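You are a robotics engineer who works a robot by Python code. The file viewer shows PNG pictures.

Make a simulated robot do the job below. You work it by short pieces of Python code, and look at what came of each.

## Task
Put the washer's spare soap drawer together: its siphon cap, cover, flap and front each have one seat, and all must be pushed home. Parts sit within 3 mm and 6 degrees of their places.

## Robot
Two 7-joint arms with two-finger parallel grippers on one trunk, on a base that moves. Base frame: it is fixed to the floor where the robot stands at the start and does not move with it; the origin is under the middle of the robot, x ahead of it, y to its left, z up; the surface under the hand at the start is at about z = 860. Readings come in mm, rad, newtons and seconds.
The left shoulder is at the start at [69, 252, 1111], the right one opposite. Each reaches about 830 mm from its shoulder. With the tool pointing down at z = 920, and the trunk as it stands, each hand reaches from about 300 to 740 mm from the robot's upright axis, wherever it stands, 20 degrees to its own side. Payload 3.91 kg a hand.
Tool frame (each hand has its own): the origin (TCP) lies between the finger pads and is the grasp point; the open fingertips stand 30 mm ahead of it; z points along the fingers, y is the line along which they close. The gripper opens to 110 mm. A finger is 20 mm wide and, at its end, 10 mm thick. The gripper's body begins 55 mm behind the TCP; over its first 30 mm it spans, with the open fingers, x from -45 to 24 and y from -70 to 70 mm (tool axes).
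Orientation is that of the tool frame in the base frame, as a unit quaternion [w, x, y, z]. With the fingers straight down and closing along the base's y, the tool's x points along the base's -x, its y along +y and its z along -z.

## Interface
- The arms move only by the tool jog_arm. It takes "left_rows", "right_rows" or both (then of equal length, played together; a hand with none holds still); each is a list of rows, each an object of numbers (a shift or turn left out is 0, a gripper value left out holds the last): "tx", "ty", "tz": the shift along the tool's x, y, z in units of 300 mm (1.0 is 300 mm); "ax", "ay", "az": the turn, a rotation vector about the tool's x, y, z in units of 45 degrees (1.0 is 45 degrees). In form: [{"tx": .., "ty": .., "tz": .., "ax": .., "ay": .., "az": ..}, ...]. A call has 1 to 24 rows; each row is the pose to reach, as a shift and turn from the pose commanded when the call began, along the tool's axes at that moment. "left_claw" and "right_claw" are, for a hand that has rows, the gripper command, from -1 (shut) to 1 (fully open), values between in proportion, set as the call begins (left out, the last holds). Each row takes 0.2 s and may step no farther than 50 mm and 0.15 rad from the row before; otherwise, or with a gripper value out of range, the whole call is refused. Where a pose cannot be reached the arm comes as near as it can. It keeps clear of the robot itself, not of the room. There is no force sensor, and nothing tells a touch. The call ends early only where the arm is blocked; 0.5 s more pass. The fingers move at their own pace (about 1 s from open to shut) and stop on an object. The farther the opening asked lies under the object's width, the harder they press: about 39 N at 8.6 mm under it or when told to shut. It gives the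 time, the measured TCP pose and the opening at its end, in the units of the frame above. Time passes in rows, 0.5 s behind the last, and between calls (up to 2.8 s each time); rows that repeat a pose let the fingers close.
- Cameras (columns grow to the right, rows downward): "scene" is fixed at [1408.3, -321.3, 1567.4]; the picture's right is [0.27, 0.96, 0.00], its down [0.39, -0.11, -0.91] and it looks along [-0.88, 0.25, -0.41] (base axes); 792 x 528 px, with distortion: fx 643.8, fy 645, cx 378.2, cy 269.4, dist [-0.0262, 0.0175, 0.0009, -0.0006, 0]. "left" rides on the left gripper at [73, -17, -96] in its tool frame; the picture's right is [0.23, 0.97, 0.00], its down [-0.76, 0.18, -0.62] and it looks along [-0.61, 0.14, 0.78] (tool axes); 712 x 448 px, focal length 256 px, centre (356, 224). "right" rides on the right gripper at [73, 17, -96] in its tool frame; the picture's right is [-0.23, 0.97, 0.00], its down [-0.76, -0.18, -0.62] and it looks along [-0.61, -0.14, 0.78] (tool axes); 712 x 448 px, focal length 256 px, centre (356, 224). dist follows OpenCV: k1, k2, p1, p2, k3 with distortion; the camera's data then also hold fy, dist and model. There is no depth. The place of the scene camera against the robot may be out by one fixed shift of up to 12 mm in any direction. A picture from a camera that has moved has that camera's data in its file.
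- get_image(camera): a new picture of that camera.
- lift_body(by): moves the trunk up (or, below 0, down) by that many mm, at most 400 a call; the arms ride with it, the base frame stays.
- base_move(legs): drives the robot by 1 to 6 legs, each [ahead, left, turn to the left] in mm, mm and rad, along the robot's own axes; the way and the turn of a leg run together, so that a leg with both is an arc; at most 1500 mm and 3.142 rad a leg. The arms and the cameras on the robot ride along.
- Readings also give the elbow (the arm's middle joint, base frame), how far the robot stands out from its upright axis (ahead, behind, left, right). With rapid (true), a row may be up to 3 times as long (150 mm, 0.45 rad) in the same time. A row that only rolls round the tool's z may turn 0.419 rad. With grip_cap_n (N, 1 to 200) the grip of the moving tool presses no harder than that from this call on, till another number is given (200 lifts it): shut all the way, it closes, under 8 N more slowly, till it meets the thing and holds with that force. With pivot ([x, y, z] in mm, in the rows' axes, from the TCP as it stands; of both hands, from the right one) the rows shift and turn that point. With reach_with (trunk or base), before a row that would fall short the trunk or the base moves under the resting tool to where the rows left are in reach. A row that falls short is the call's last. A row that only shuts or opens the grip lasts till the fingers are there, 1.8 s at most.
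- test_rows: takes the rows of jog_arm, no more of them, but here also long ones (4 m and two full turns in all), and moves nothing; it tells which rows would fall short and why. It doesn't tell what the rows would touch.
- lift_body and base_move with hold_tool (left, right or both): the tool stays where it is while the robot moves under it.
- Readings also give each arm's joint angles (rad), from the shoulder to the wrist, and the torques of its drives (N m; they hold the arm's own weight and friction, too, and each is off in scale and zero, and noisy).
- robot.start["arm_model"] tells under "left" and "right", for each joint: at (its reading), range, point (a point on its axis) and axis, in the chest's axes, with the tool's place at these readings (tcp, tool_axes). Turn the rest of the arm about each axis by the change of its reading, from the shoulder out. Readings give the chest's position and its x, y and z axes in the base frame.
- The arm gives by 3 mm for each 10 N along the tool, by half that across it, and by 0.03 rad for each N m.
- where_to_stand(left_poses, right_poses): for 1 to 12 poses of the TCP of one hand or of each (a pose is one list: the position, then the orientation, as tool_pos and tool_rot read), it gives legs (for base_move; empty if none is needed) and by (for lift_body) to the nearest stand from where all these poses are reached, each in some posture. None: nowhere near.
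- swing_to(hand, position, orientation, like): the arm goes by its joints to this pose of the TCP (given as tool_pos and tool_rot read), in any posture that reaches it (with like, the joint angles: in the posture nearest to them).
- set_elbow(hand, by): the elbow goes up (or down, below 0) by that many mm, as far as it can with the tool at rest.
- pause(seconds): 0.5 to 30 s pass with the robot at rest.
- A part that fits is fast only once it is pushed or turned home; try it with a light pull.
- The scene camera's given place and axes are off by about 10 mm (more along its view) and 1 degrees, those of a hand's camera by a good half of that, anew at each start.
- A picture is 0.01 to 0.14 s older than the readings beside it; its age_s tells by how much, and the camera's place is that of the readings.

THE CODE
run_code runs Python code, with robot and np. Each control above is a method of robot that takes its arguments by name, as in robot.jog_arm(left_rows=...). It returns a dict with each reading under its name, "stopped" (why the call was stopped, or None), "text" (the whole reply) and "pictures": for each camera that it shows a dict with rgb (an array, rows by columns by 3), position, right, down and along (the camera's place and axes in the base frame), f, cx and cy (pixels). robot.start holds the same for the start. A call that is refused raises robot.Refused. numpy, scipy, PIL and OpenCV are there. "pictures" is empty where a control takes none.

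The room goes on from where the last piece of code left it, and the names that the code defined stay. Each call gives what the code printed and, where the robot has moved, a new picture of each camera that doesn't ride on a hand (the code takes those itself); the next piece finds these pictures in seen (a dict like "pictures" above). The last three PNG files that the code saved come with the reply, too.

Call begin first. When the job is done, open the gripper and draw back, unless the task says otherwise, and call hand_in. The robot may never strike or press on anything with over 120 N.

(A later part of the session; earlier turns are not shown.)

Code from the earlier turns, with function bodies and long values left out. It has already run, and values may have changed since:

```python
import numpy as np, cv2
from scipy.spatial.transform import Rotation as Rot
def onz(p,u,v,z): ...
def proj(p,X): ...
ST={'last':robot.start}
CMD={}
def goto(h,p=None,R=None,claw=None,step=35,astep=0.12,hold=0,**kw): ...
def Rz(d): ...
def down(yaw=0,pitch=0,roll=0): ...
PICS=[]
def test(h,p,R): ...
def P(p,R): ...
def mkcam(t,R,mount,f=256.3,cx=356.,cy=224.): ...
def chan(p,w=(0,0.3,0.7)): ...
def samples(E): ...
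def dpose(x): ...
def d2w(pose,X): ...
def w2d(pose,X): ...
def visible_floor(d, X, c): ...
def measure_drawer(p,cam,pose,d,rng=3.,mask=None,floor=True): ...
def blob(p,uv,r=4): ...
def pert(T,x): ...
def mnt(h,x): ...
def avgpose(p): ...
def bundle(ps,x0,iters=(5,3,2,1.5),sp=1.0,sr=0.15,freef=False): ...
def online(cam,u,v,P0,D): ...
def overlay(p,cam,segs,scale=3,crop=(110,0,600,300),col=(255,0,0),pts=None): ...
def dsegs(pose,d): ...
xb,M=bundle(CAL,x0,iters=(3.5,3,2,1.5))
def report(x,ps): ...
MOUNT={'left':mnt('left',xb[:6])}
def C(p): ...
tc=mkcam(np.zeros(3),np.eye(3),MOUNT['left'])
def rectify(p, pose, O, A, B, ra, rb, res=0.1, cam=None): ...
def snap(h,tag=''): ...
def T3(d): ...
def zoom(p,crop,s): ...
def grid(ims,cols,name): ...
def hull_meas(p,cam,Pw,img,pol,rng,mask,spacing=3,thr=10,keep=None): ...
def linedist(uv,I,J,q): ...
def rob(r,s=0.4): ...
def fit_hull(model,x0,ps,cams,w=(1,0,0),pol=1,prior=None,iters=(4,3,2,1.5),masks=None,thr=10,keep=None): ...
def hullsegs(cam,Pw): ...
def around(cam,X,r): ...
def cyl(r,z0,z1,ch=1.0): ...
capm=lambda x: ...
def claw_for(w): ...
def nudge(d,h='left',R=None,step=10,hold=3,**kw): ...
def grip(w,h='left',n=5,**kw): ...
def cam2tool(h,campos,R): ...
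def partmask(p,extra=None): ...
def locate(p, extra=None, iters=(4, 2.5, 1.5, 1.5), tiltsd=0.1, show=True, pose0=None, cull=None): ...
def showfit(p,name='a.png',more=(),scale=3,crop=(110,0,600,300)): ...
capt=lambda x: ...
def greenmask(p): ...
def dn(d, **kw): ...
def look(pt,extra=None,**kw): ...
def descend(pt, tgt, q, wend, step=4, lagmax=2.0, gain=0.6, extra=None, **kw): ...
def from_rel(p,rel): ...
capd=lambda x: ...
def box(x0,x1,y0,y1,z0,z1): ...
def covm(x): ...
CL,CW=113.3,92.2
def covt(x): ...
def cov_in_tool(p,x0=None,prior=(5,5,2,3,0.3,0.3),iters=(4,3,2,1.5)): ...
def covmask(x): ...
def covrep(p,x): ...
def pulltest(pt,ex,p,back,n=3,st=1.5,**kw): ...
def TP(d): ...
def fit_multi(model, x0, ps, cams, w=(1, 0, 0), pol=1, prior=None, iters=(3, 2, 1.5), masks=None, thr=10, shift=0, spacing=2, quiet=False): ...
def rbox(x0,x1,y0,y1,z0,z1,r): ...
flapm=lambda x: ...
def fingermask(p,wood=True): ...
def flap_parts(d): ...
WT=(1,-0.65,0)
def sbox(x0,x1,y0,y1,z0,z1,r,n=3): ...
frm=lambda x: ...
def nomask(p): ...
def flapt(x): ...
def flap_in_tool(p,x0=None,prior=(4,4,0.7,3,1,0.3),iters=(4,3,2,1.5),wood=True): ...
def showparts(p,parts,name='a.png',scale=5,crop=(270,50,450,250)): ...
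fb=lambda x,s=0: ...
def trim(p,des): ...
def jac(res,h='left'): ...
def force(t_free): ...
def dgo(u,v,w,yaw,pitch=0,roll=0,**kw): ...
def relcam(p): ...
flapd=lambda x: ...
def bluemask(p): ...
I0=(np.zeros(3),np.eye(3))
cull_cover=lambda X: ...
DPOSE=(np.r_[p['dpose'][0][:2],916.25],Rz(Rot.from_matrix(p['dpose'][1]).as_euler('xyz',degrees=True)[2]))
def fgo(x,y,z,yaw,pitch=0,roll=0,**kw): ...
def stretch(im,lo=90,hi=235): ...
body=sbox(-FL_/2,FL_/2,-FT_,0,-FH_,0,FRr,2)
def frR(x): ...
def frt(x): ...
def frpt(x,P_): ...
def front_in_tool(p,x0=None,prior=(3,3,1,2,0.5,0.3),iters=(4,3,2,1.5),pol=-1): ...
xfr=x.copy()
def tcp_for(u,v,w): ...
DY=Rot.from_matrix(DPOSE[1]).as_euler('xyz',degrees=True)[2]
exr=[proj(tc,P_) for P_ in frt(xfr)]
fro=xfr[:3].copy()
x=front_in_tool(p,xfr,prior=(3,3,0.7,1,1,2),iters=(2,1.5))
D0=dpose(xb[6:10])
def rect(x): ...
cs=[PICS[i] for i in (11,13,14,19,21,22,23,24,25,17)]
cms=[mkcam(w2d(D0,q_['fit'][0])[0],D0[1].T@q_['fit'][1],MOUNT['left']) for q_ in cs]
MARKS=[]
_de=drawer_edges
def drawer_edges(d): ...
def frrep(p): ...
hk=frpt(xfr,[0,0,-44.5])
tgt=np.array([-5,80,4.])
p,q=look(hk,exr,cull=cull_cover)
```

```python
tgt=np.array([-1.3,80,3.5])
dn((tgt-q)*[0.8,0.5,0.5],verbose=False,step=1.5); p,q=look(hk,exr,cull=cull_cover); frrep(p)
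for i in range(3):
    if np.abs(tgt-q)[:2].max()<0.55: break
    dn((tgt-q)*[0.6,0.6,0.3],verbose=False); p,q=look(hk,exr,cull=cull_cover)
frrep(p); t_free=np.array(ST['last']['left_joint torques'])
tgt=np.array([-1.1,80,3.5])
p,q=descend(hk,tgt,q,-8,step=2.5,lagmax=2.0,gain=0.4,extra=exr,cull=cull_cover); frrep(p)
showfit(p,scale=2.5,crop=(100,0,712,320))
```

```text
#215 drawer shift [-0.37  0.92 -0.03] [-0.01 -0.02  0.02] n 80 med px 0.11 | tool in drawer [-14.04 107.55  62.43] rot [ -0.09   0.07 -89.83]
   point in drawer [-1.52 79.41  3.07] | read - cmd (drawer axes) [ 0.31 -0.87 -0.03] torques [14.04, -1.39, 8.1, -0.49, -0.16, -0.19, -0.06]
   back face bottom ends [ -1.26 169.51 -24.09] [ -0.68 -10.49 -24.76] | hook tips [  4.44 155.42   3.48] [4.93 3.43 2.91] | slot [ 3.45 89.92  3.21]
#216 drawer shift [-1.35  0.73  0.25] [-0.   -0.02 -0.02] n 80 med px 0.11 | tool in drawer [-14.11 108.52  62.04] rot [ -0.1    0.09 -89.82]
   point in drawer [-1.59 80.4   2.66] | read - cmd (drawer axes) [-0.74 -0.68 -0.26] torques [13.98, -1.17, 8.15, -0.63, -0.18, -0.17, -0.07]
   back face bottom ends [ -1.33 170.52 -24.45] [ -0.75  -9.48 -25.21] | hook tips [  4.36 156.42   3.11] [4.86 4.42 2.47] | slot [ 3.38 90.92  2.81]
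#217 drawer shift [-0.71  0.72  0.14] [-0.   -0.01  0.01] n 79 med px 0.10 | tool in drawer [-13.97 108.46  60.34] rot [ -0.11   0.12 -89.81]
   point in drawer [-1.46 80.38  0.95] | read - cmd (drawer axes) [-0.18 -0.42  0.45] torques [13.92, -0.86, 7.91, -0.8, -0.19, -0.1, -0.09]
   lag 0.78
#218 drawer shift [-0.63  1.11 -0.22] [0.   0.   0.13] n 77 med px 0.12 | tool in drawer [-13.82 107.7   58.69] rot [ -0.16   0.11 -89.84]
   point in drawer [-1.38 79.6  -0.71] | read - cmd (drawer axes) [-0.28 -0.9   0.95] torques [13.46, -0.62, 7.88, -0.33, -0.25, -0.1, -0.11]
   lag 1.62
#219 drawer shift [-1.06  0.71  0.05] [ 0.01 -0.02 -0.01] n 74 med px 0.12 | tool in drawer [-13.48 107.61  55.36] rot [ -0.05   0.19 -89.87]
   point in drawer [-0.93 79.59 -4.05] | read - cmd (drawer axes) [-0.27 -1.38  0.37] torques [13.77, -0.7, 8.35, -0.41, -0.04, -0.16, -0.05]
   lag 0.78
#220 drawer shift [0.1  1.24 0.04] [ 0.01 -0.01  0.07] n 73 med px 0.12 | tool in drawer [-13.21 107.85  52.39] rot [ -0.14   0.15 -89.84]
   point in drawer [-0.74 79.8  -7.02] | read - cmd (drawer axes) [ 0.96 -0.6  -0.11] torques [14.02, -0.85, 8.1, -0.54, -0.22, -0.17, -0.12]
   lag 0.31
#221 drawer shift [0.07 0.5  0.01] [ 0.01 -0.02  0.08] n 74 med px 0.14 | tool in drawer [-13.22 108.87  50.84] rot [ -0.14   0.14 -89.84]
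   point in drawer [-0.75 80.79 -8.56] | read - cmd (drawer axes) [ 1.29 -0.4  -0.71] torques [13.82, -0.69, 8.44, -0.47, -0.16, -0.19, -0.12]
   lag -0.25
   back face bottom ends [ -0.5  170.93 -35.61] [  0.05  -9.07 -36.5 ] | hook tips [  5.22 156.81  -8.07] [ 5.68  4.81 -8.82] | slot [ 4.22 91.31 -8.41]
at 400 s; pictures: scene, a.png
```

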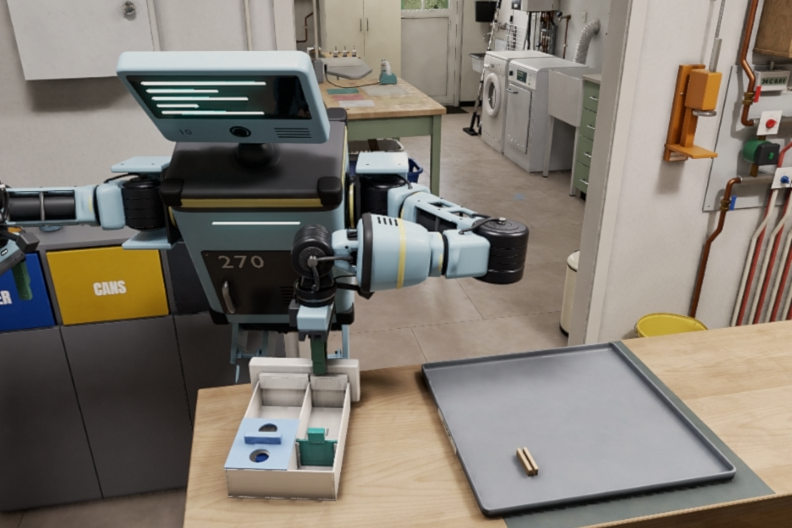

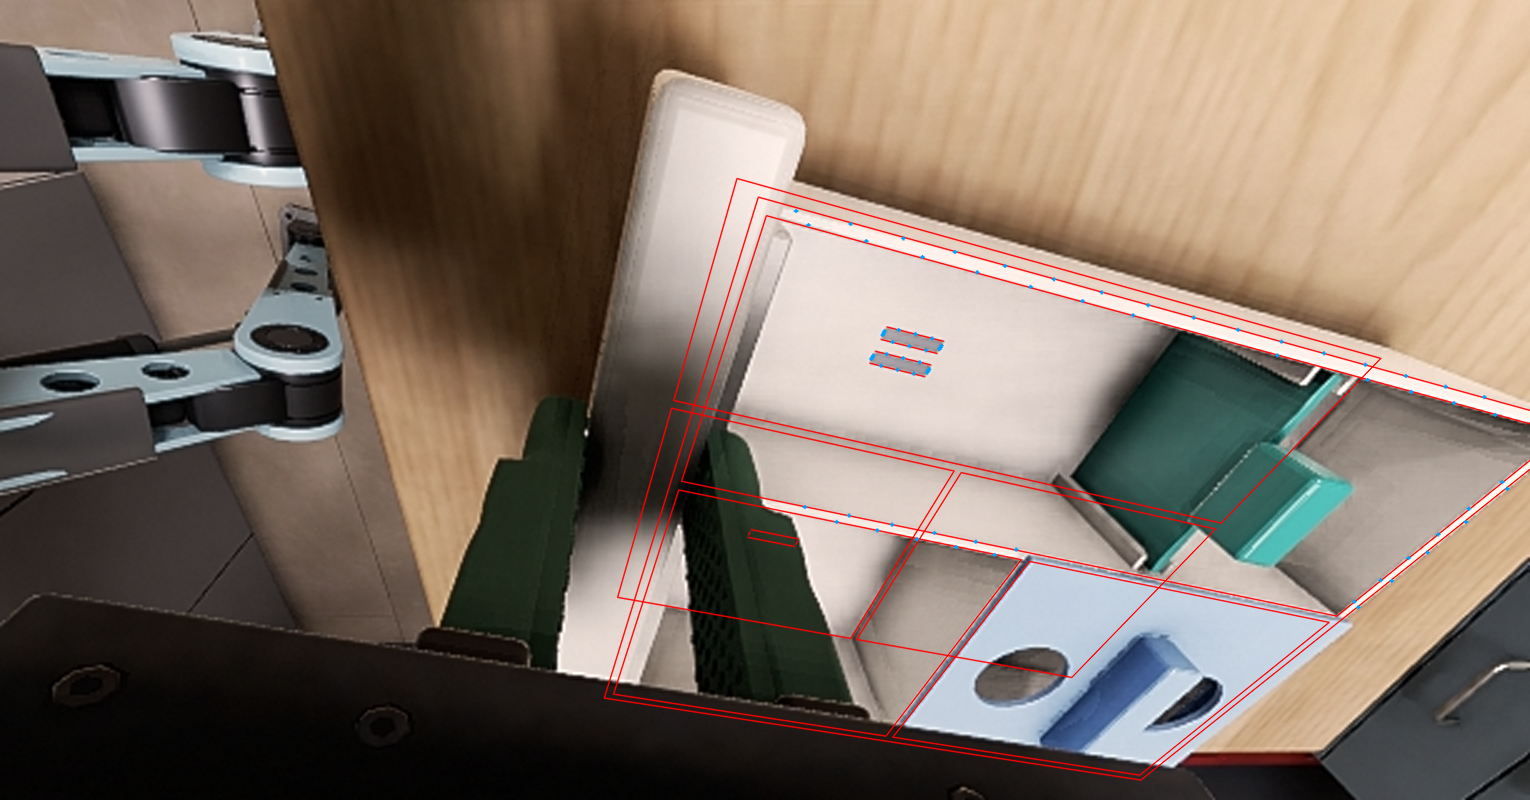

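```python
tgt=np.array([-0.8,80,0])
p,q=descend(hk,tgt,q,-26,step=3,lagmax=2.5,gain=0.35,extra=exr,cull=cull_cover); frrep(p); print(force(t_free))
showfit(p,scale=2.5,crop=(100,0,712,320))
```

```text
#222 drawer shift [-1.38  1.4   0.31] [ 0.   -0.03  0.06] n 71 med px 0.10 | tool in drawer [-13.3  108.08  47.64] rot [ -0.1    0.14 -89.89]
   point in drawer [ -0.82  80.   -11.76] | read - cmd (drawer axes) [-0.43 -0.47 -0.64] torques [13.95, -1.68, 8.21, -0.52, -0.16, -0.2, -0.04]
   lag -0.20
#223 drawer shift [-1.68  0.74 -0.06] [ 0.02 -0.02  0.09] n 71 med px 0.12 | tool in drawer [-13.25 108.2   45.33] rot [ -0.16   0.14 -89.94]
   point in drawer [ -0.86  80.11 -14.08] | read - cmd (drawer axes) [-0.47 -1.15 -0.28] torques [13.92, -0.64, 8.21, -0.43, -0.07, -0.16, -0.09]
   lag 0.48
#224 drawer shift [-1.12  1.44 -0.44] [ 0.02 -0.02  0.08] n 70 med px 0.11 | tool in drawer [-12.78 108.35  42.95] rot [ -0.17   0.14 -89.92]
   point in drawer [ -0.38  80.26 -16.46] | read - cmd (drawer axes) [ 0.3  -0.11 -0.04] torques [14.09, -0.81, 8.47, -0.4, -0.19, -0.16, -0.07]
   lag 1.10
#225 drawer shift [-1.08  1.75 -0.44] [-0.01 -0.03  0.12] n 69 med px 0.10 | tool in drawer [-12.41 108.19  39.91] rot [ -0.62   0.04 -89.92]
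   point in drawer [ -0.48  80.   -19.55] | read - cmd (drawer axes) [ 0.72  0.07 -0.14] torques [14.33, -0.63, 8.89, -0.16, -0.5, -0.05, -0.14]
   lag 1.01
#226 drawer shift [-1.28  1.91 -0.18] [ 0.01 -0.07  0.06] n 70 med px 0.13 | tool in drawer [-12.41 107.98  39.62] rot [ -0.54   0.1  -89.85]
   point in drawer [ -0.37  79.86 -19.85] | read - cmd (drawer axes) [0.6  0.06 2.78] torques [12.73, -0.91, 6.95, -0.19, -0.39, -0.03, -0.05]
   lag 3.71
   back face bottom ends [ -0.29 169.98 -46.96] [  0.21 -10.02 -47.73] | hook tips [  5.62 155.87 -19.45] [  6.04   3.88 -20.1 ] | slot [  4.6   90.37 -19.74]
[-0.36  0.62 -3.59]
at 405 s; pictures: scene, a.png
```

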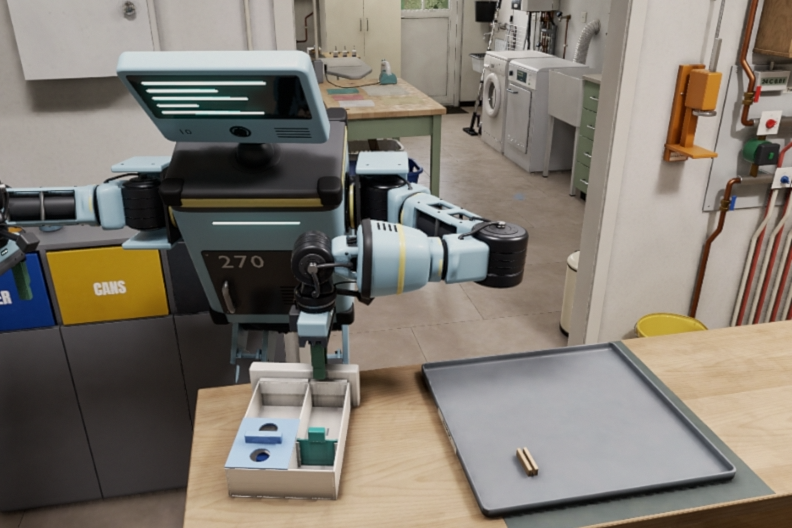

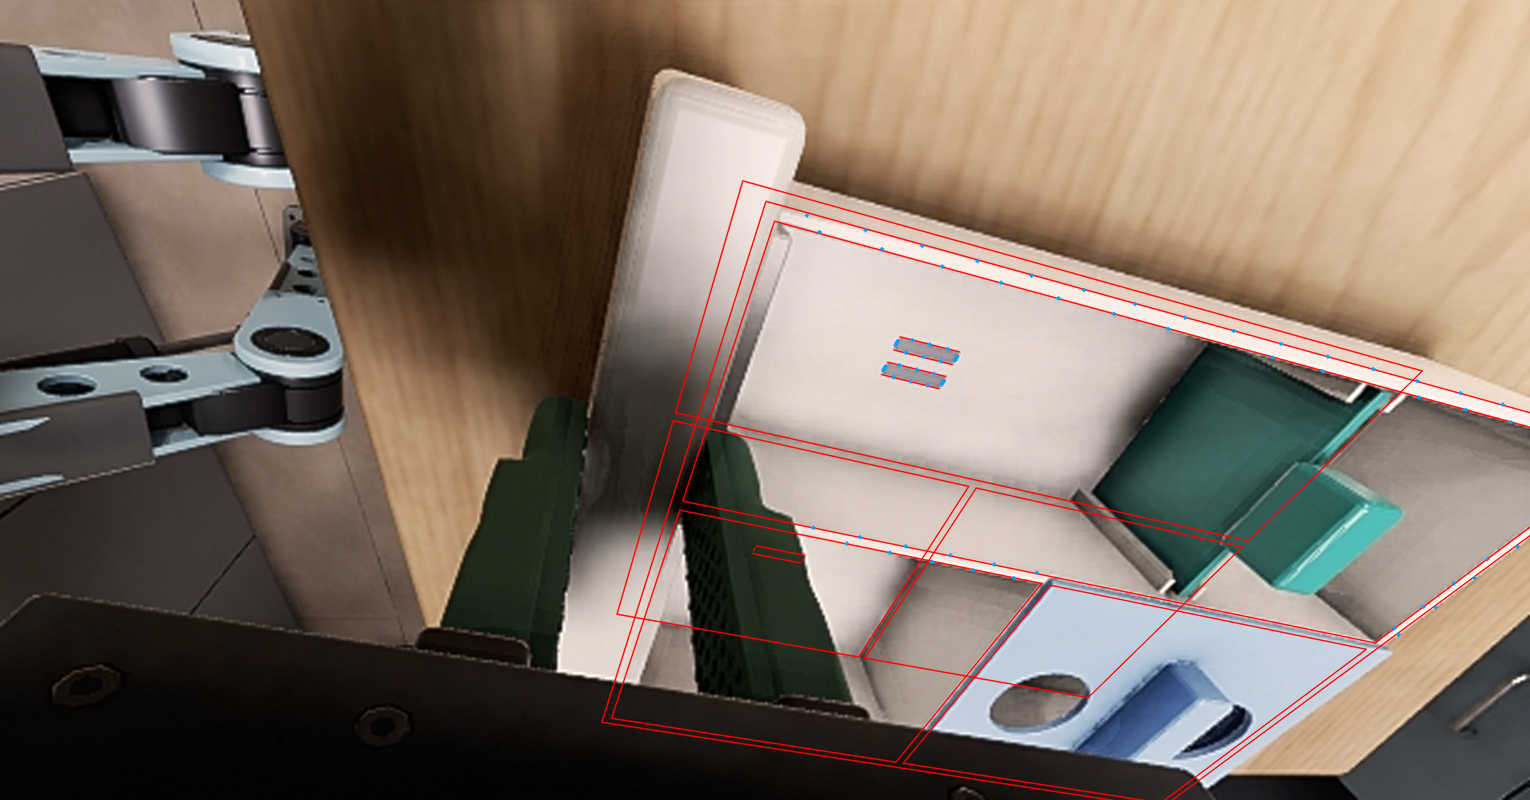

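```python
npush=0
for i in range(6):
    res=dn([0,0,-2.5],verbose=False,step=1,hold=3); npush+=2.5; p,q=look(hk,exr,cull=cull_cover); F=force(t_free); print('   F',F)
    if res['stopped'] or F[2]<-28: break
frrep(p)
grid([zoom(PICS[221],(330,0,470,200),5),zoom(p,(330,0,470,200),5)],2,'a.png')
```

```text
#227 drawer shift [-1.42  1.96  0.99] [ 0.   -0.08  0.06] n 69 med px 0.12 | tool in drawer [-12.45 107.99  39.41] rot [ -0.46   0.06 -89.85]
   point in drawer [ -0.32  79.83 -20.03] | read - cmd (drawer axes) [0.41 0.07 6.2 ] torques [10.55, -2.08, 4.81, -0.22, -0.53, 0.53, -0.05]
   F [ -0.46  -2.83 -11.5 ]
#228 drawer shift [-2.03  1.45  1.82] [-0.01 -0.12  0.  ] n 69 med px 0.15 | tool in drawer [-12.55 107.85  38.44] rot [ -0.19  -0.03 -89.8 ]
   point in drawer [ -0.11  79.62 -20.89] | read - cmd (drawer axes) [-0.11 -0.62  8.49] torques [7.83, -1.89, 1.86, -0.25, -0.63, 0.32, -0.11]
   F [  0.05  -2.12 -20.46]
#229 drawer shift [-1.59  0.28  1.03] [-0.   -0.01  0.05] n 61 med px 0.12 | tool in drawer [-13.67 108.12  38.9 ] rot [  0.21   0.   -89.83]
   point in drawer [ -0.83  79.91 -20.36] | read - cmd (drawer axes) [-0.39 -1.39 10.86] torques [6.81, -2.03, 1.22, 0.08, -0.28, 0.35, -0.08]
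   F [ -1.17  -1.95 -22.64]
#230 drawer shift [-1.56  0.27  0.88] [-0.   -0.01  0.04] n 61 med px 0.12 | tool in drawer [-13.51 108.09  39.05] rot [  0.12   0.02 -89.84]
   point in drawer [ -0.77  79.9  -20.24] | read - cmd (drawer axes) [-0.2  -1.43 13.36] torques [5.79, -1.4, -0.03, -0.68, -0.65, 0.05, -0.08]
   F [  1.36  -1.31 -26.98]
#231 drawer shift [-1.99  1.32  0.74] [-0.03 -0.1  -0.  ] n 70 med px 0.13 | tool in drawer [-12.6  107.94  38.84] rot [ -0.01  -0.06 -89.82]
   point in drawer [  0.01  79.67 -20.44] | read - cmd (drawer axes) [-0.07 -0.61 15.31] torques [3.94, -2.13, -1.71, -0.43, -1.0, 0.7, -0.07]
   F [  1.14  -3.89 -33.26]
   back face bottom ends [  0.3  169.71 -47.81] [  0.89 -10.29 -48.07] | hook tips [  5.96 155.69 -20.2 ] [  6.46   3.69 -20.42] | slot [  4.97  90.18 -20.32]
at 411 s; pictures: scene, a.png
```

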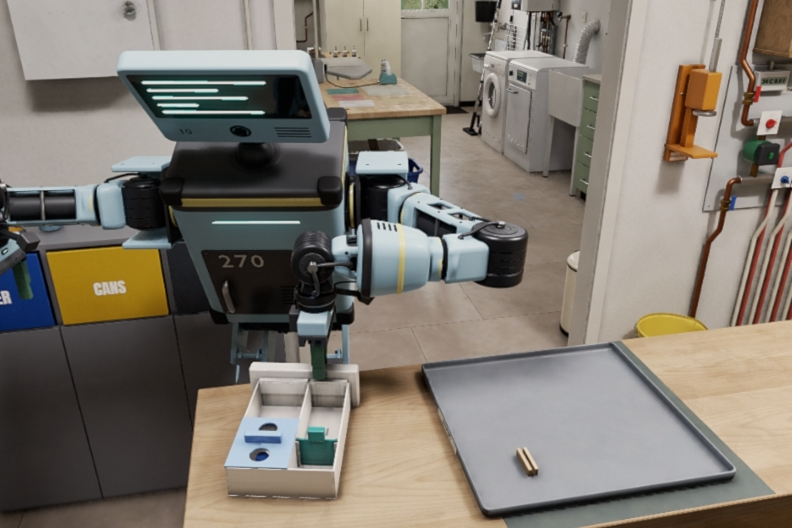

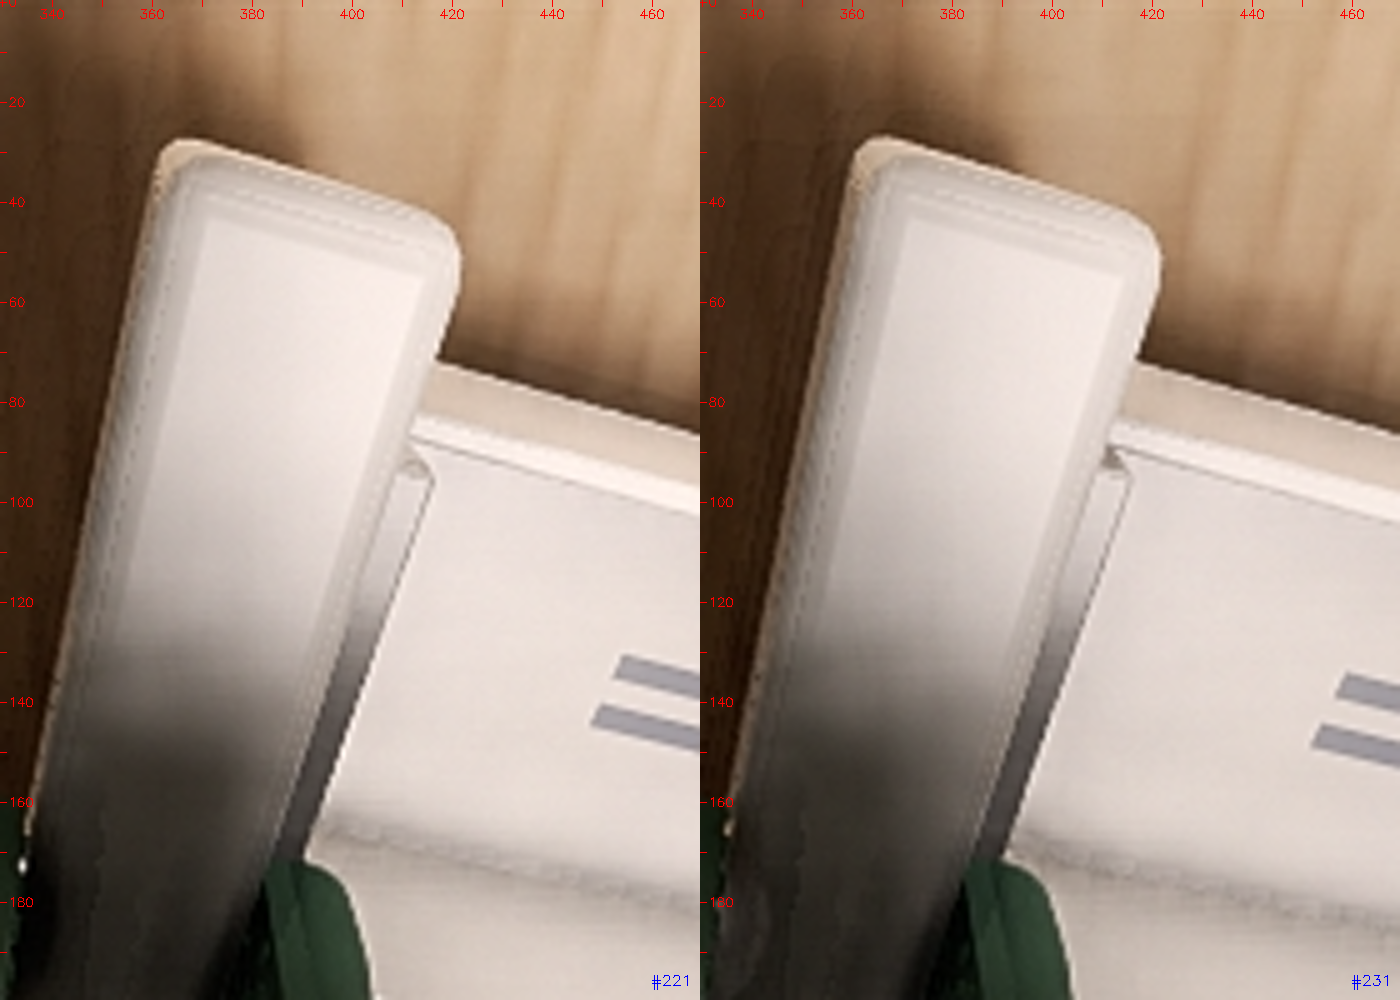

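```python
dn([0,0,9],verbose=False,step=2,hold=1); p,q=look(hk,exr,cull=cull_cover)
p,q=pulltest(hk,exr,p,5.5,n=4,st=1.3,cull=cull_cover)
showfit(p,scale=2.5,crop=(100,0,712,320))
```

```text
#232 drawer shift [-1.9   1.33  1.05] [-0.03 -0.11  0.03] n 71 med px 0.15 | tool in drawer [-12.67 107.9   38.63] rot [  0.06  -0.05 -89.81]
   point in drawer [  0.03  79.64 -20.64] | read - cmd (drawer axes) [-0.08 -0.7   6.4 ] torques [8.71, -1.64, 3.46, 0.15, -0.21, 0.26, -0.1]
#233 tool z 956.3 cmd z 954.8 point in drawer [ -0.24  80.05 -19.39] rim z there 916.3 drawer tilt [ 0.04 -0.05  0.2 ] [12.49, -1.3, 6.76]
#234 tool z 956.3 cmd z 956.1 point in drawer [ -0.26  80.08 -19.32] rim z there 916.3 drawer tilt [ 0.04 -0.07  0.2 ] [13.71, -1.0, 8.11]
#235 tool z 956.7 cmd z 957.4 point in drawer [ -0.24  80.06 -19.32] rim z there 916.5 drawer tilt [0.08 0.1  0.22] [15.32, -1.57, 9.22]
#236 tool z 958.5 cmd z 958.7 point in drawer [ -0.26  80.08 -19.23] rim z there 918.2 drawer tilt [0.21 0.37 0.18] [15.49, -1.59, 9.52]
#237 tool z 958.8 cmd z 960.0 point in drawer [ -0.24  80.08 -19.25] rim z there 918.4 drawer tilt [0.29 0.48 0.17] [15.61, -1.26, 9.54]
at 418 s; pictures: scene, a.png
```

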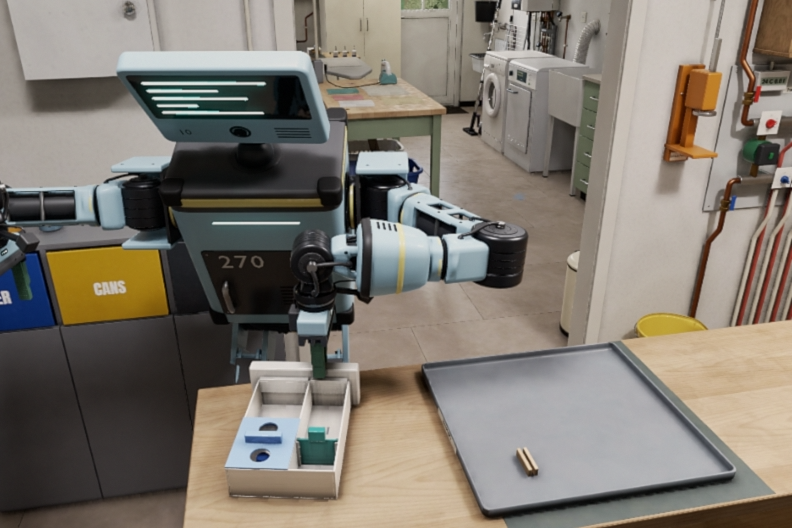

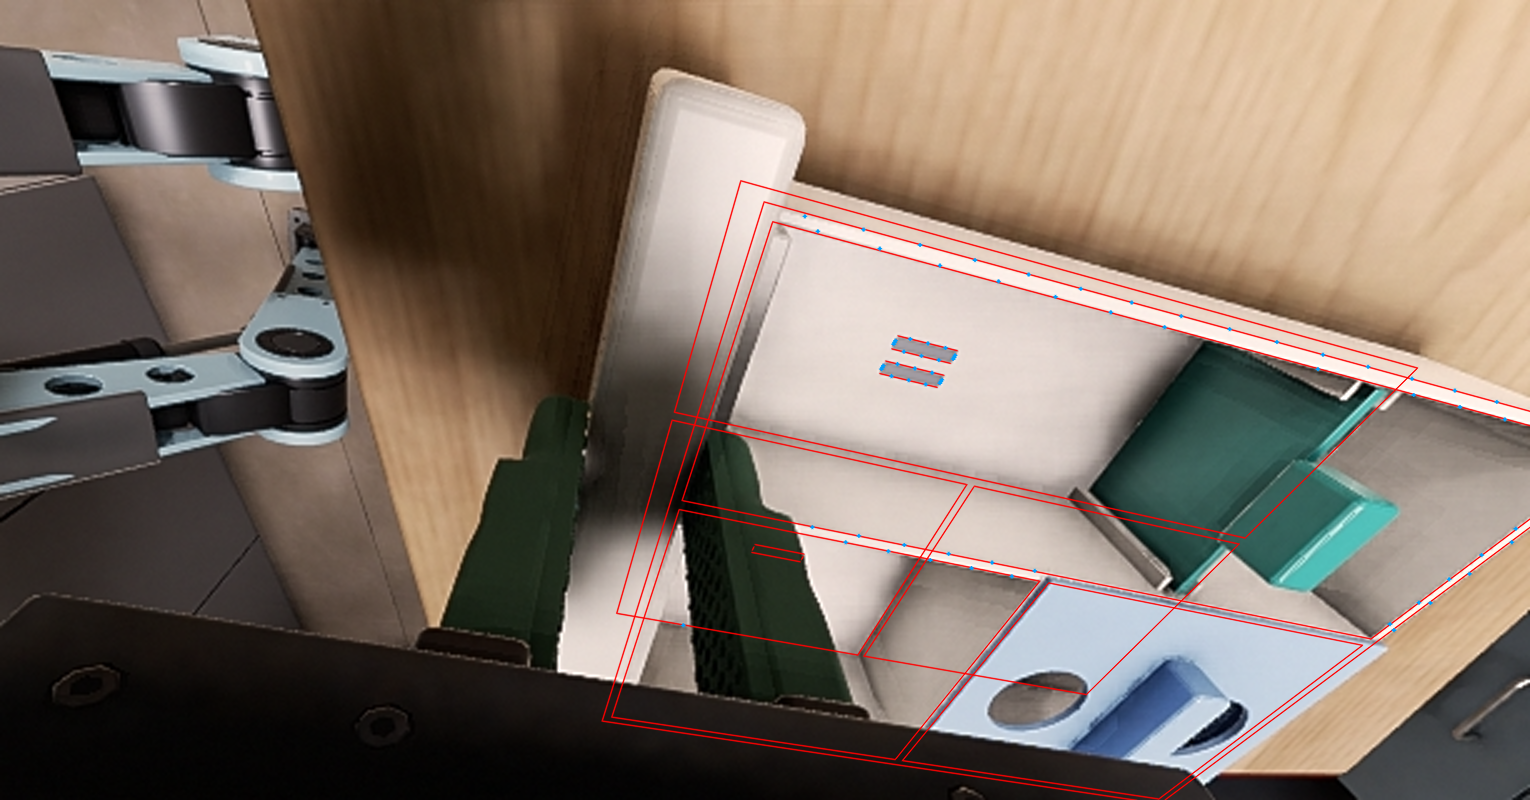

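```python
dn([0,0,-5.5],verbose=False,step=1.5,hold=2)
dn([0,0,1.2],verbose=False,step=1.2,hold=2)
grip(44,n=5)
dn([0,0,55],step=8,hold=0)
EV=[]
for v in [(5,135,95,-90),(30,150,85,-135),(70,105,85,-180),(55,60,90,-180),(40,80,110,-180)]:
    dgo(*v,hold=3,claw=1,step=20); EV.append(snap('left'))
grid([zoom(p,(130,20,570,300),2.1) for p in EV],2,'a.png')
```

```text
left at [ 469.1 -177.7  956.1] err [-0.27 -0.01  0.41] rot err deg [ 0.09  0.07 -0.25] grip 44.2
left at [ 468.7 -179.3 1012.2] err [-0.67 -1.61  1.51] rot err deg [ 0.09  0.07 -0.25] grip 44.2
left at [ 495.2 -160.5 1010. ] err [-1.26 -0.96 -1.25] rot err deg [0.12 0.23 0.17] grip 110.1
left at [ 525.3 -153.2 1002.2] err [0.36 0.08 0.95] rot err deg [ 0.11  0.03 -0.2 ] grip 110.1
left at [ 550.1 -207.5 1000.7] err [ 1.57  1.17 -0.55] rot err deg [0.06 0.34 0.03] grip 110.1
left at [ 521.8 -245.3 1006.4] err [1.81 1.25 0.15] rot err deg [0.04 0.23 0.14] grip 110.1
left at [ 513.9 -222.5 1027.2] err [1.76 0.32 0.95] rot err deg [0.04 0.23 0.14] grip 110.1
at 432 s; pictures: scene, a.png
```

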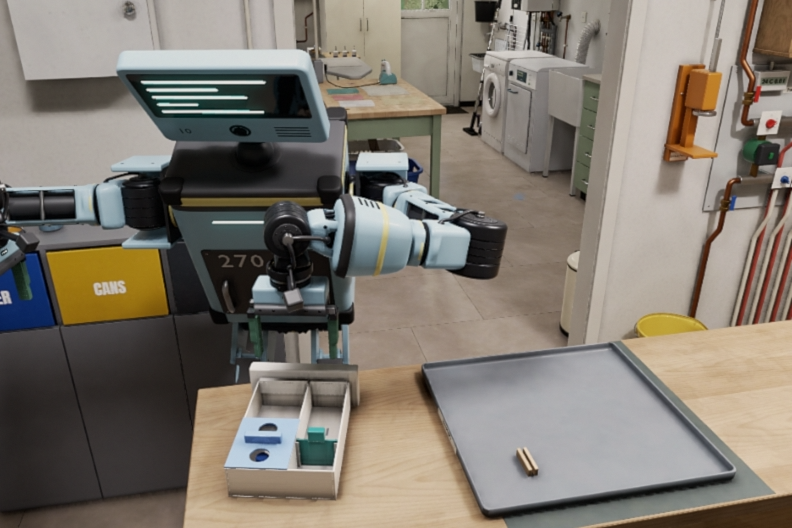

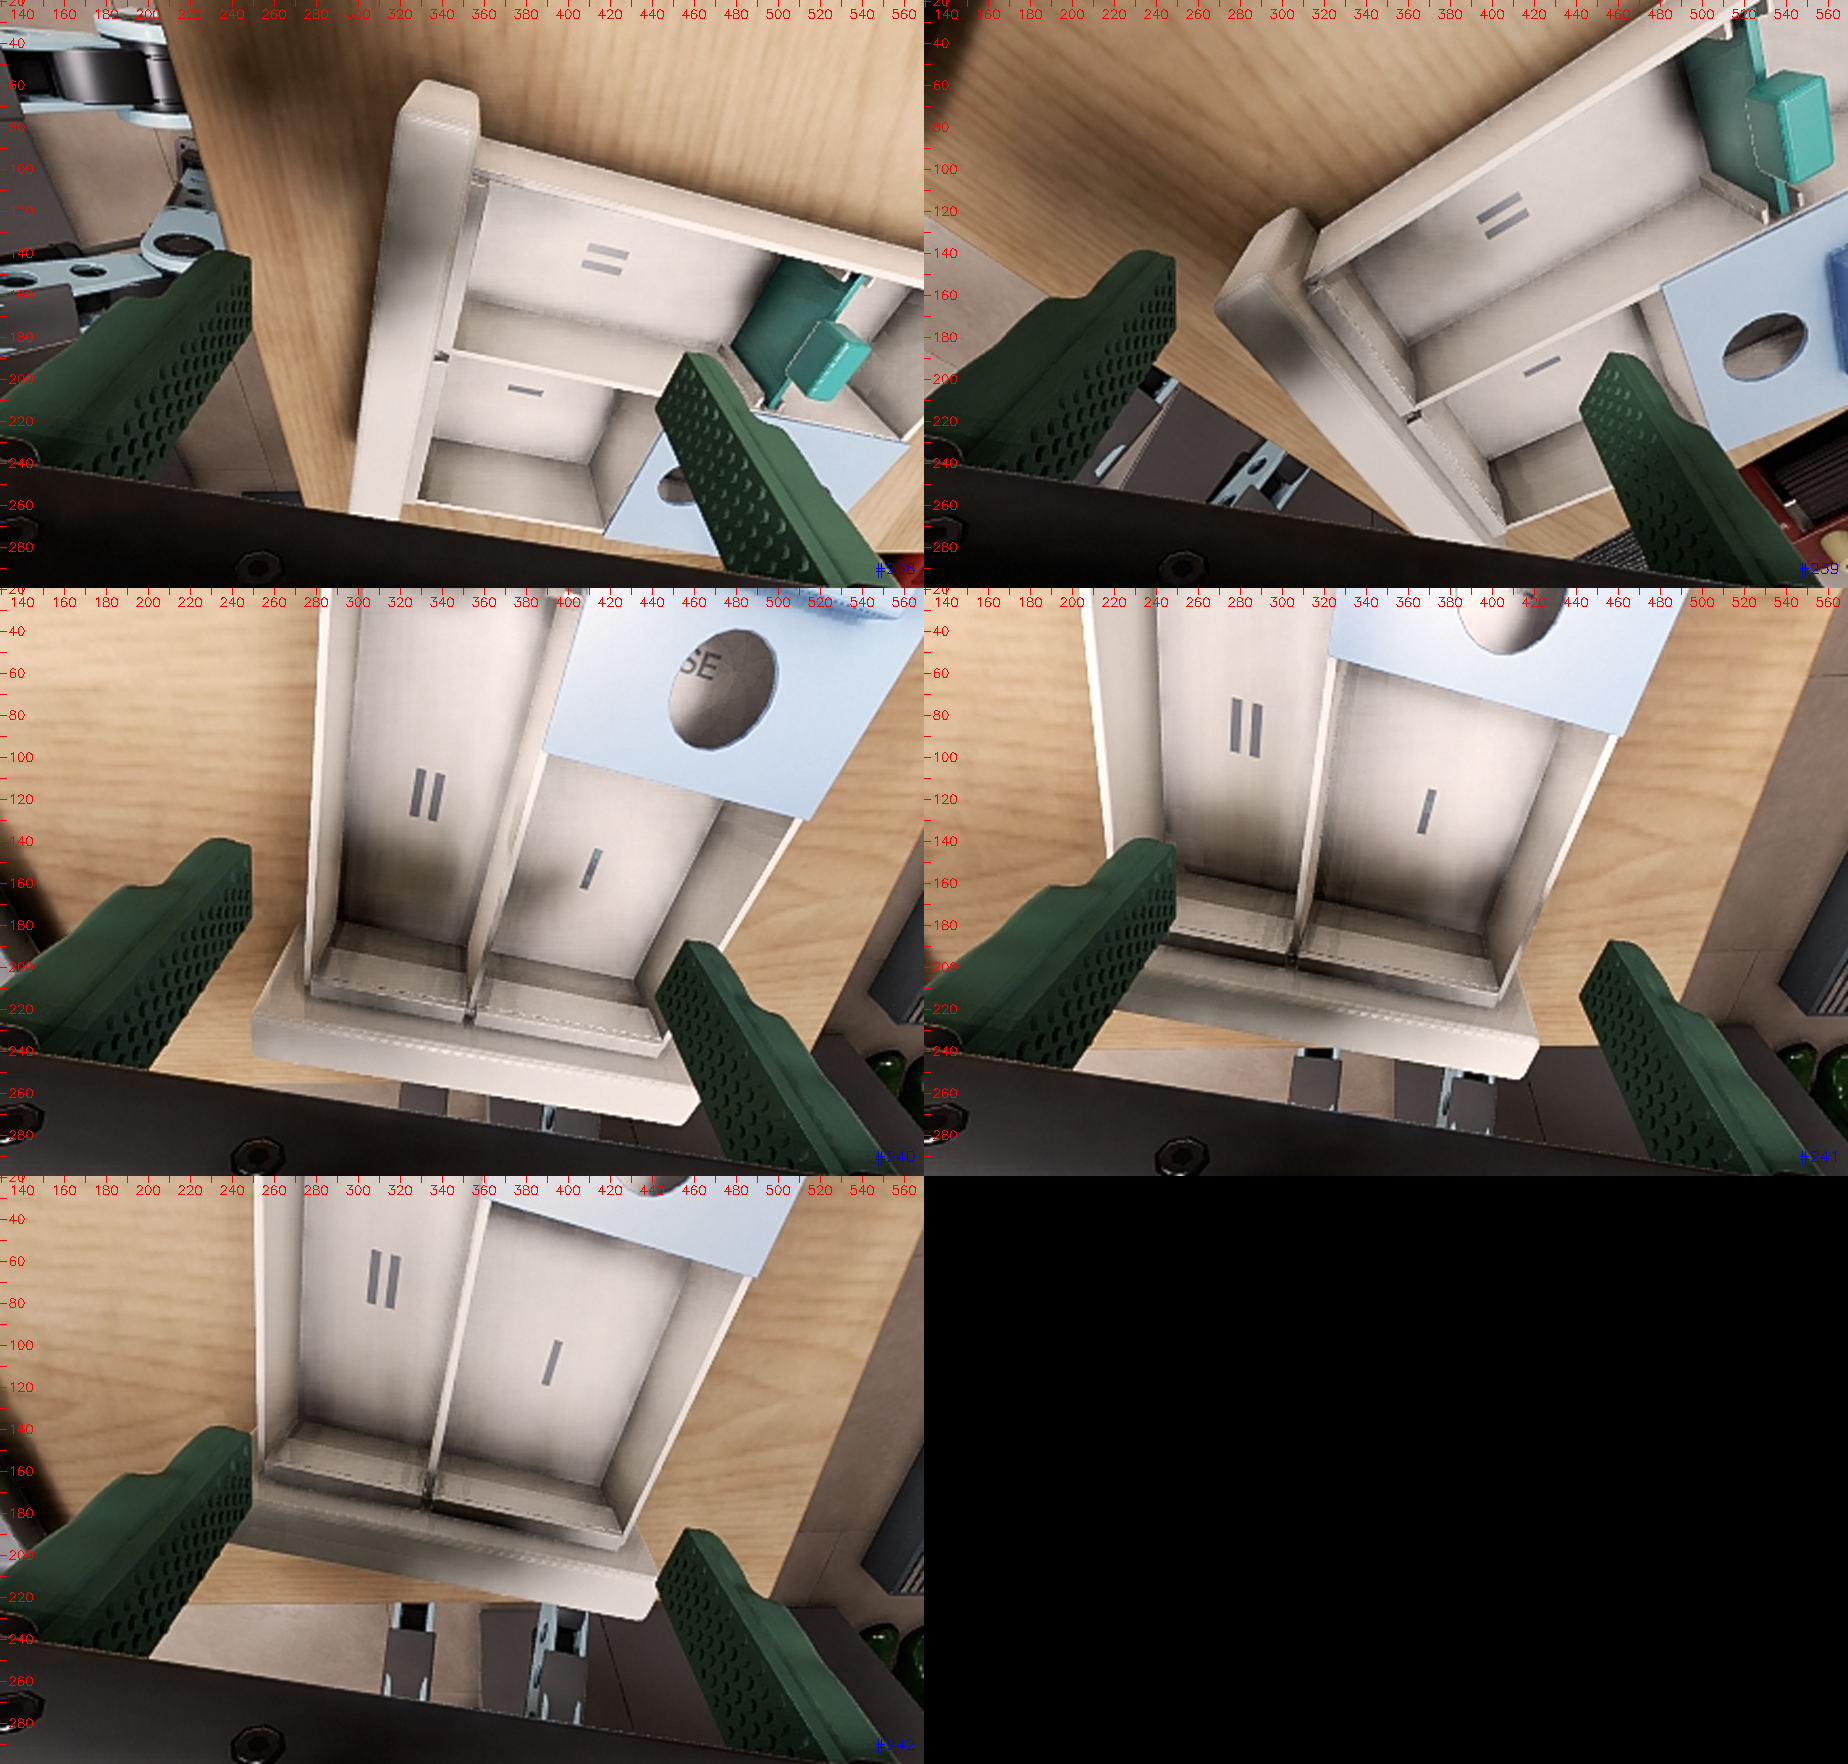

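```python
cull2=lambda X: cull_cover(X)&(X[:,0]>12)
for p in EV: locate(p,cull=cull2)
frd=lambda x: [body@(Rot.from_euler('xyz',x[3:6],degrees=True).as_matrix()@Rz(-90)).T+x[:3]]
cams=[relcam(p) for p in EV]
dm=[]
for p,c in zip(EV,cams):
    m=np.zeros((448,712),np.uint8); cv2.fillConvexPoly(m,cv2.convexHull(proj(c,box(0,140,0,160,-55,0)).astype(np.int32)),1); dm.append(nomask(p)|(cv2.dilate(m,np.ones((7,7),np.uint8))>0))
xs,_,pts=fit_multi(frd,[-0.8,80,24.5,0,0,0],EV,cams,w=(0.1,0.2,0.7),pol=0,masks=dm,prior=[3,3,3,1,1,1],iters=(3,2,1.5),thr=8)
grid([rectify(EV[k],I0,(6,0,0),(0,1,0),(0,0,1),(-10,170),(-35,30),0.11,cam=cams[k]) for k in (2,3)],1,'a.png')
grid([rectify(EV[k],I0,(0,156,0),(1,0,0),(0,0,1),(-12,20),(-20,30),0.06,cam=cams[k]) for k in (0,1)],2,'b.png')
```

```text
#238 drawer shift [-2.58  1.31 -0.21] [-0.02  0.01  0.09] n 112 med px 0.09 | tool in drawer [  6.13 132.89  94.29] rot [ -0.22   0.04 -89.99]
#239 drawer shift [-2.04  1.56  0.03] [-0.02  0.01 -0.02] n 87 med px 0.08 | tool in drawer [ 32.65 148.9   86.46] rot [  -0.17    0.07 -135.1 ]
#240 drawer shift [-1.51  0.67 -0.19] [0.   0.01 0.  ] n 78 med px 0.08 | tool in drawer [ 72.29 105.46  84.61] rot [   0.09   -0.28 -179.86]
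#241 drawer shift [-1.2   1.26  0.07] [ 0.01 -0.   -0.03] n 78 med px 0.09 | tool in drawer [58.41 60.29 90.34] rot [   0.07   -0.27 -179.78]
#242 drawer shift [-1.61  1.25  0.55] [-0.01  0.01  0.05] n 86 med px 0.08 | tool in drawer [ 43.3   80.08 109.92] rot [   0.04   -0.2  -179.88]
fit [-0.27 80.53 23.41 -0.3  -0.03  0.17] med 0.17 n 564
at 432 s; pictures: a.png, b.png
```

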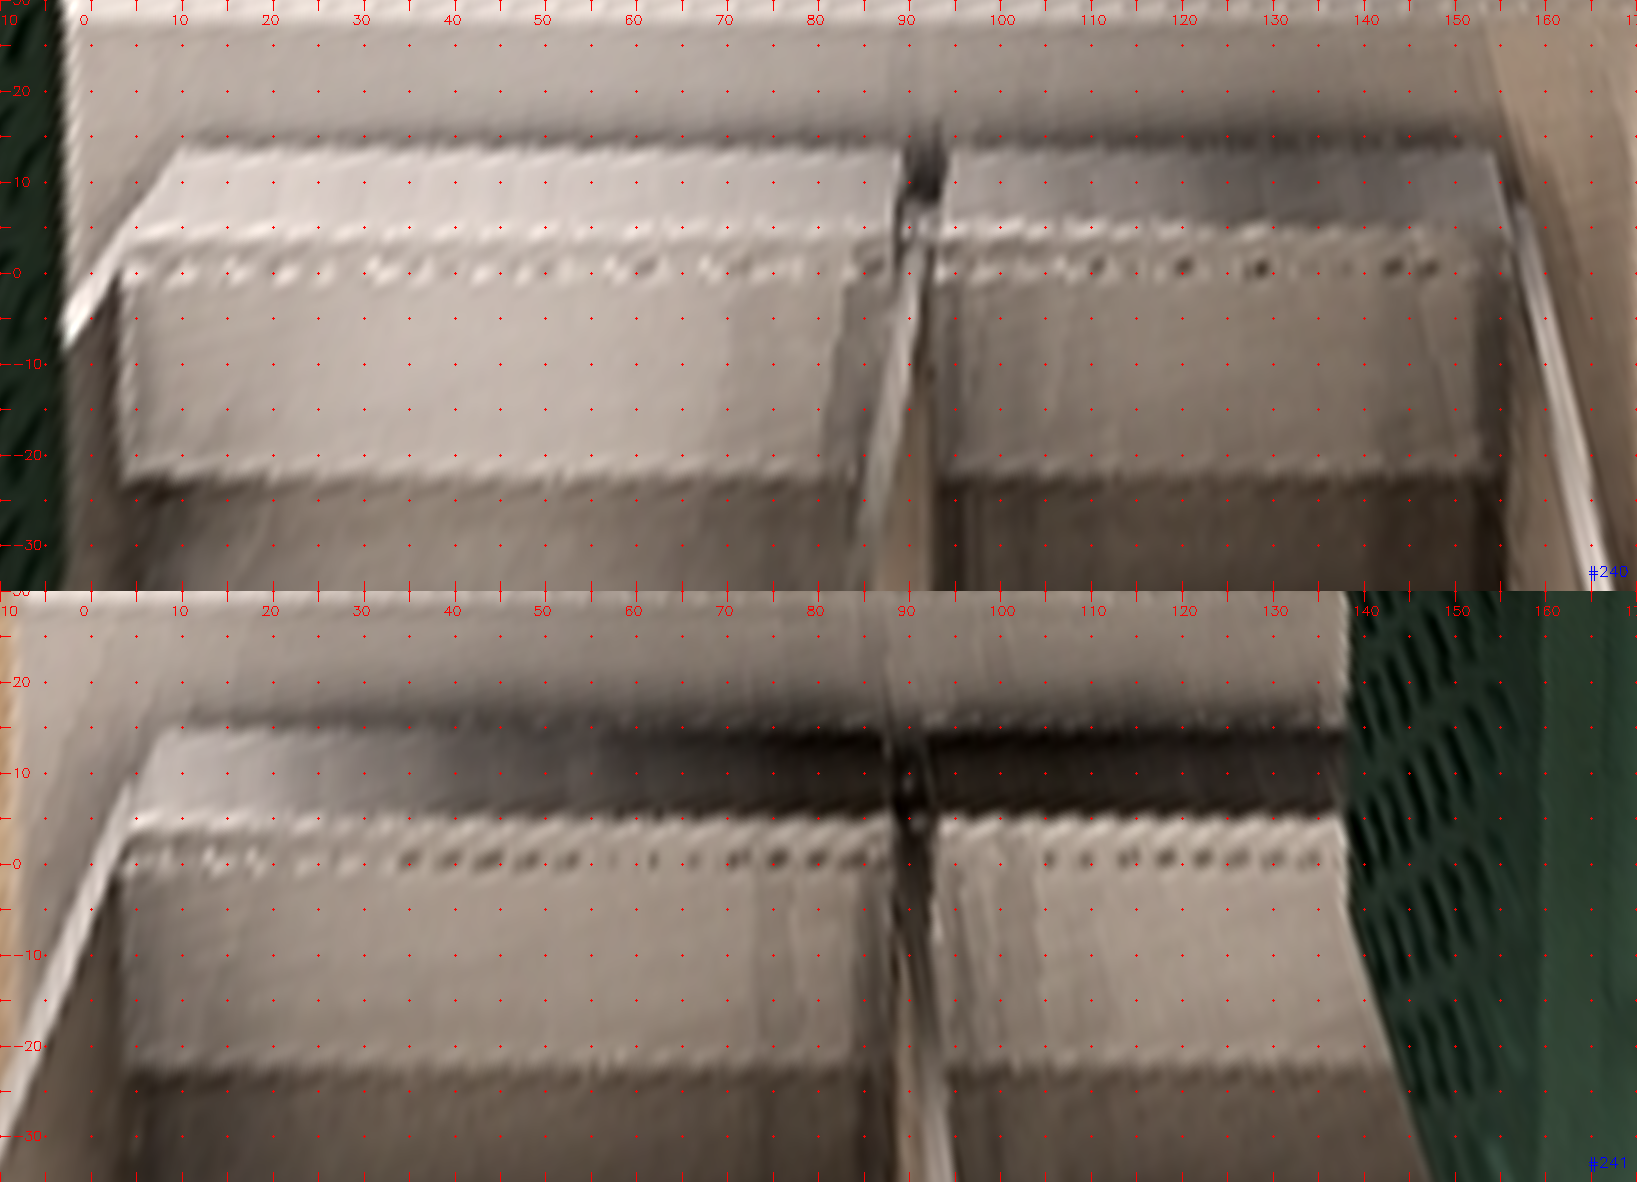

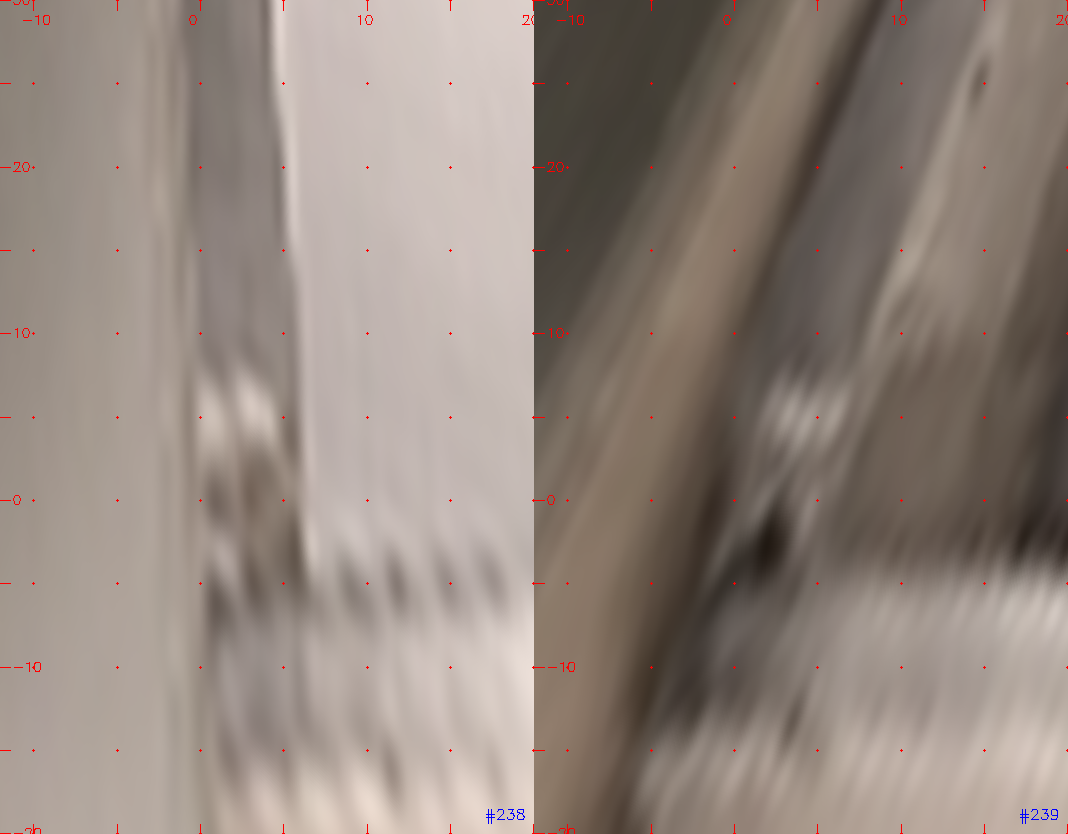

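```python
DPOSE=(np.r_[np.mean([p['dpose'][0][:2] for p in EV],0),916.25],Rz(np.mean([Rot.from_matrix(p['dpose'][1]).as_euler('xyz',degrees=True)[2] for p in EV]))); DY=Rot.from_matrix(DPOSE[1]).as_euler('xyz',degrees=True)[2]
def flapviews():
    dgo(165,115,88,-180,hold=3,claw=1); a=snap('left')
    dgo(140,125,98,-90,hold=0)
    dgo(120,130,80,0,hold=3); b=snap('left')
    dgo(150,130,85,0,hold=3); c=snap('left')
    ps=[a,b,c]
    for p in ps: locate(p,cull=cull2)
    x,cams,pts=fit_multi(flapd,[150.3,124.6,-2,0,0,0],ps,[relcam(q_) for q_ in ps],w=WT,masks=[fingermask(q_,False)|bluemask(q_) for q_ in ps],prior=[3,3,3,2,2,2],iters=(2,1.5),thr=7)
    grid([overlay(q_,c,sum([hullsegs(c,P_) for P_ in flapd(x)],[]),5,around(c,x[:3]-[0,0,15],62),pts=m) for q_,c,m in zip(ps,cams,pts)],3,'a.png')
    return x,ps
dgo(100,100,110,-180)
xfl2,ps=flapviews()
covd=lambda x: [box(-CL/2,CL/2,-CW/2,CW/2,-0.5,0)@Rot.from_euler('xyz',x[3:6],degrees=True).as_matrix().T+x[:3]]
xcv,_,_=fit_multi(covd,[163.6,45.95,2.8,0,0,0],ps,[relcam(q_) for q_ in ps],w=(-1,0,1),pol=-1,masks=[fingermask(q_,False) for q_ in ps],prior=[3,3,3,2,2,2],iters=(2,1.5),thr=5,spacing=4)
```

```text
left at [ 573.1 -224.4 1025.5] err [-0.49 -2.65 -0.75] rot err deg [-0.04  0.47  0.12] grip 110.1
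left at [ 639.6 -228.1 1004.3] err [-0.39  0.1   0.05] rot err deg [-0.08  0.24  0.12] grip 110.1
left at [ 619.9 -213.7 1012.8] err [ 0.44 -2.93 -1.45] rot err deg [ 0.19  0.13 -0.01] grip 110.1
left at [ 602.1 -201.2  997.3] err [ 0.01 -1.53  1.05] rot err deg [ 0.23 -0.04 -0.33] grip 110.1
left at [ 629.6 -208.7 1002.1] err [-0.93  0.5   0.85] rot err deg [ 0.23 -0.04 -0.35] grip 110.1
#243 drawer shift [-0.21 -0.09 -0.23] [-0.04 -0.02 -0.01] n 100 med px 0.12 | tool in drawer [165.42 114.72  88.46] rot [   0.06   -0.27 -179.87]
#244 drawer shift [ 0.53 -0.15  0.06] [-0.02  0.06  0.06] n 88 med px 0.09 | tool in drawer [119.99 128.15  80.75] rot [ 0.26  0.06 -0.33]
#245 drawer shift [ 0.87 -0.84 -0.53] [-0.01  0.02  0.04] n 60 med px 0.10 | tool in drawer [148.41 129.6   86.49] rot [ 0.25  0.12 -0.38]
fit [150.22 124.5   -2.14  -0.05  -0.2    0.16] med 0.15 n 226
fit [163.53  45.85   2.93  -0.34  -0.49   0.23] med 0.15 n 369
at 441 s; pictures: scene, a.png
```

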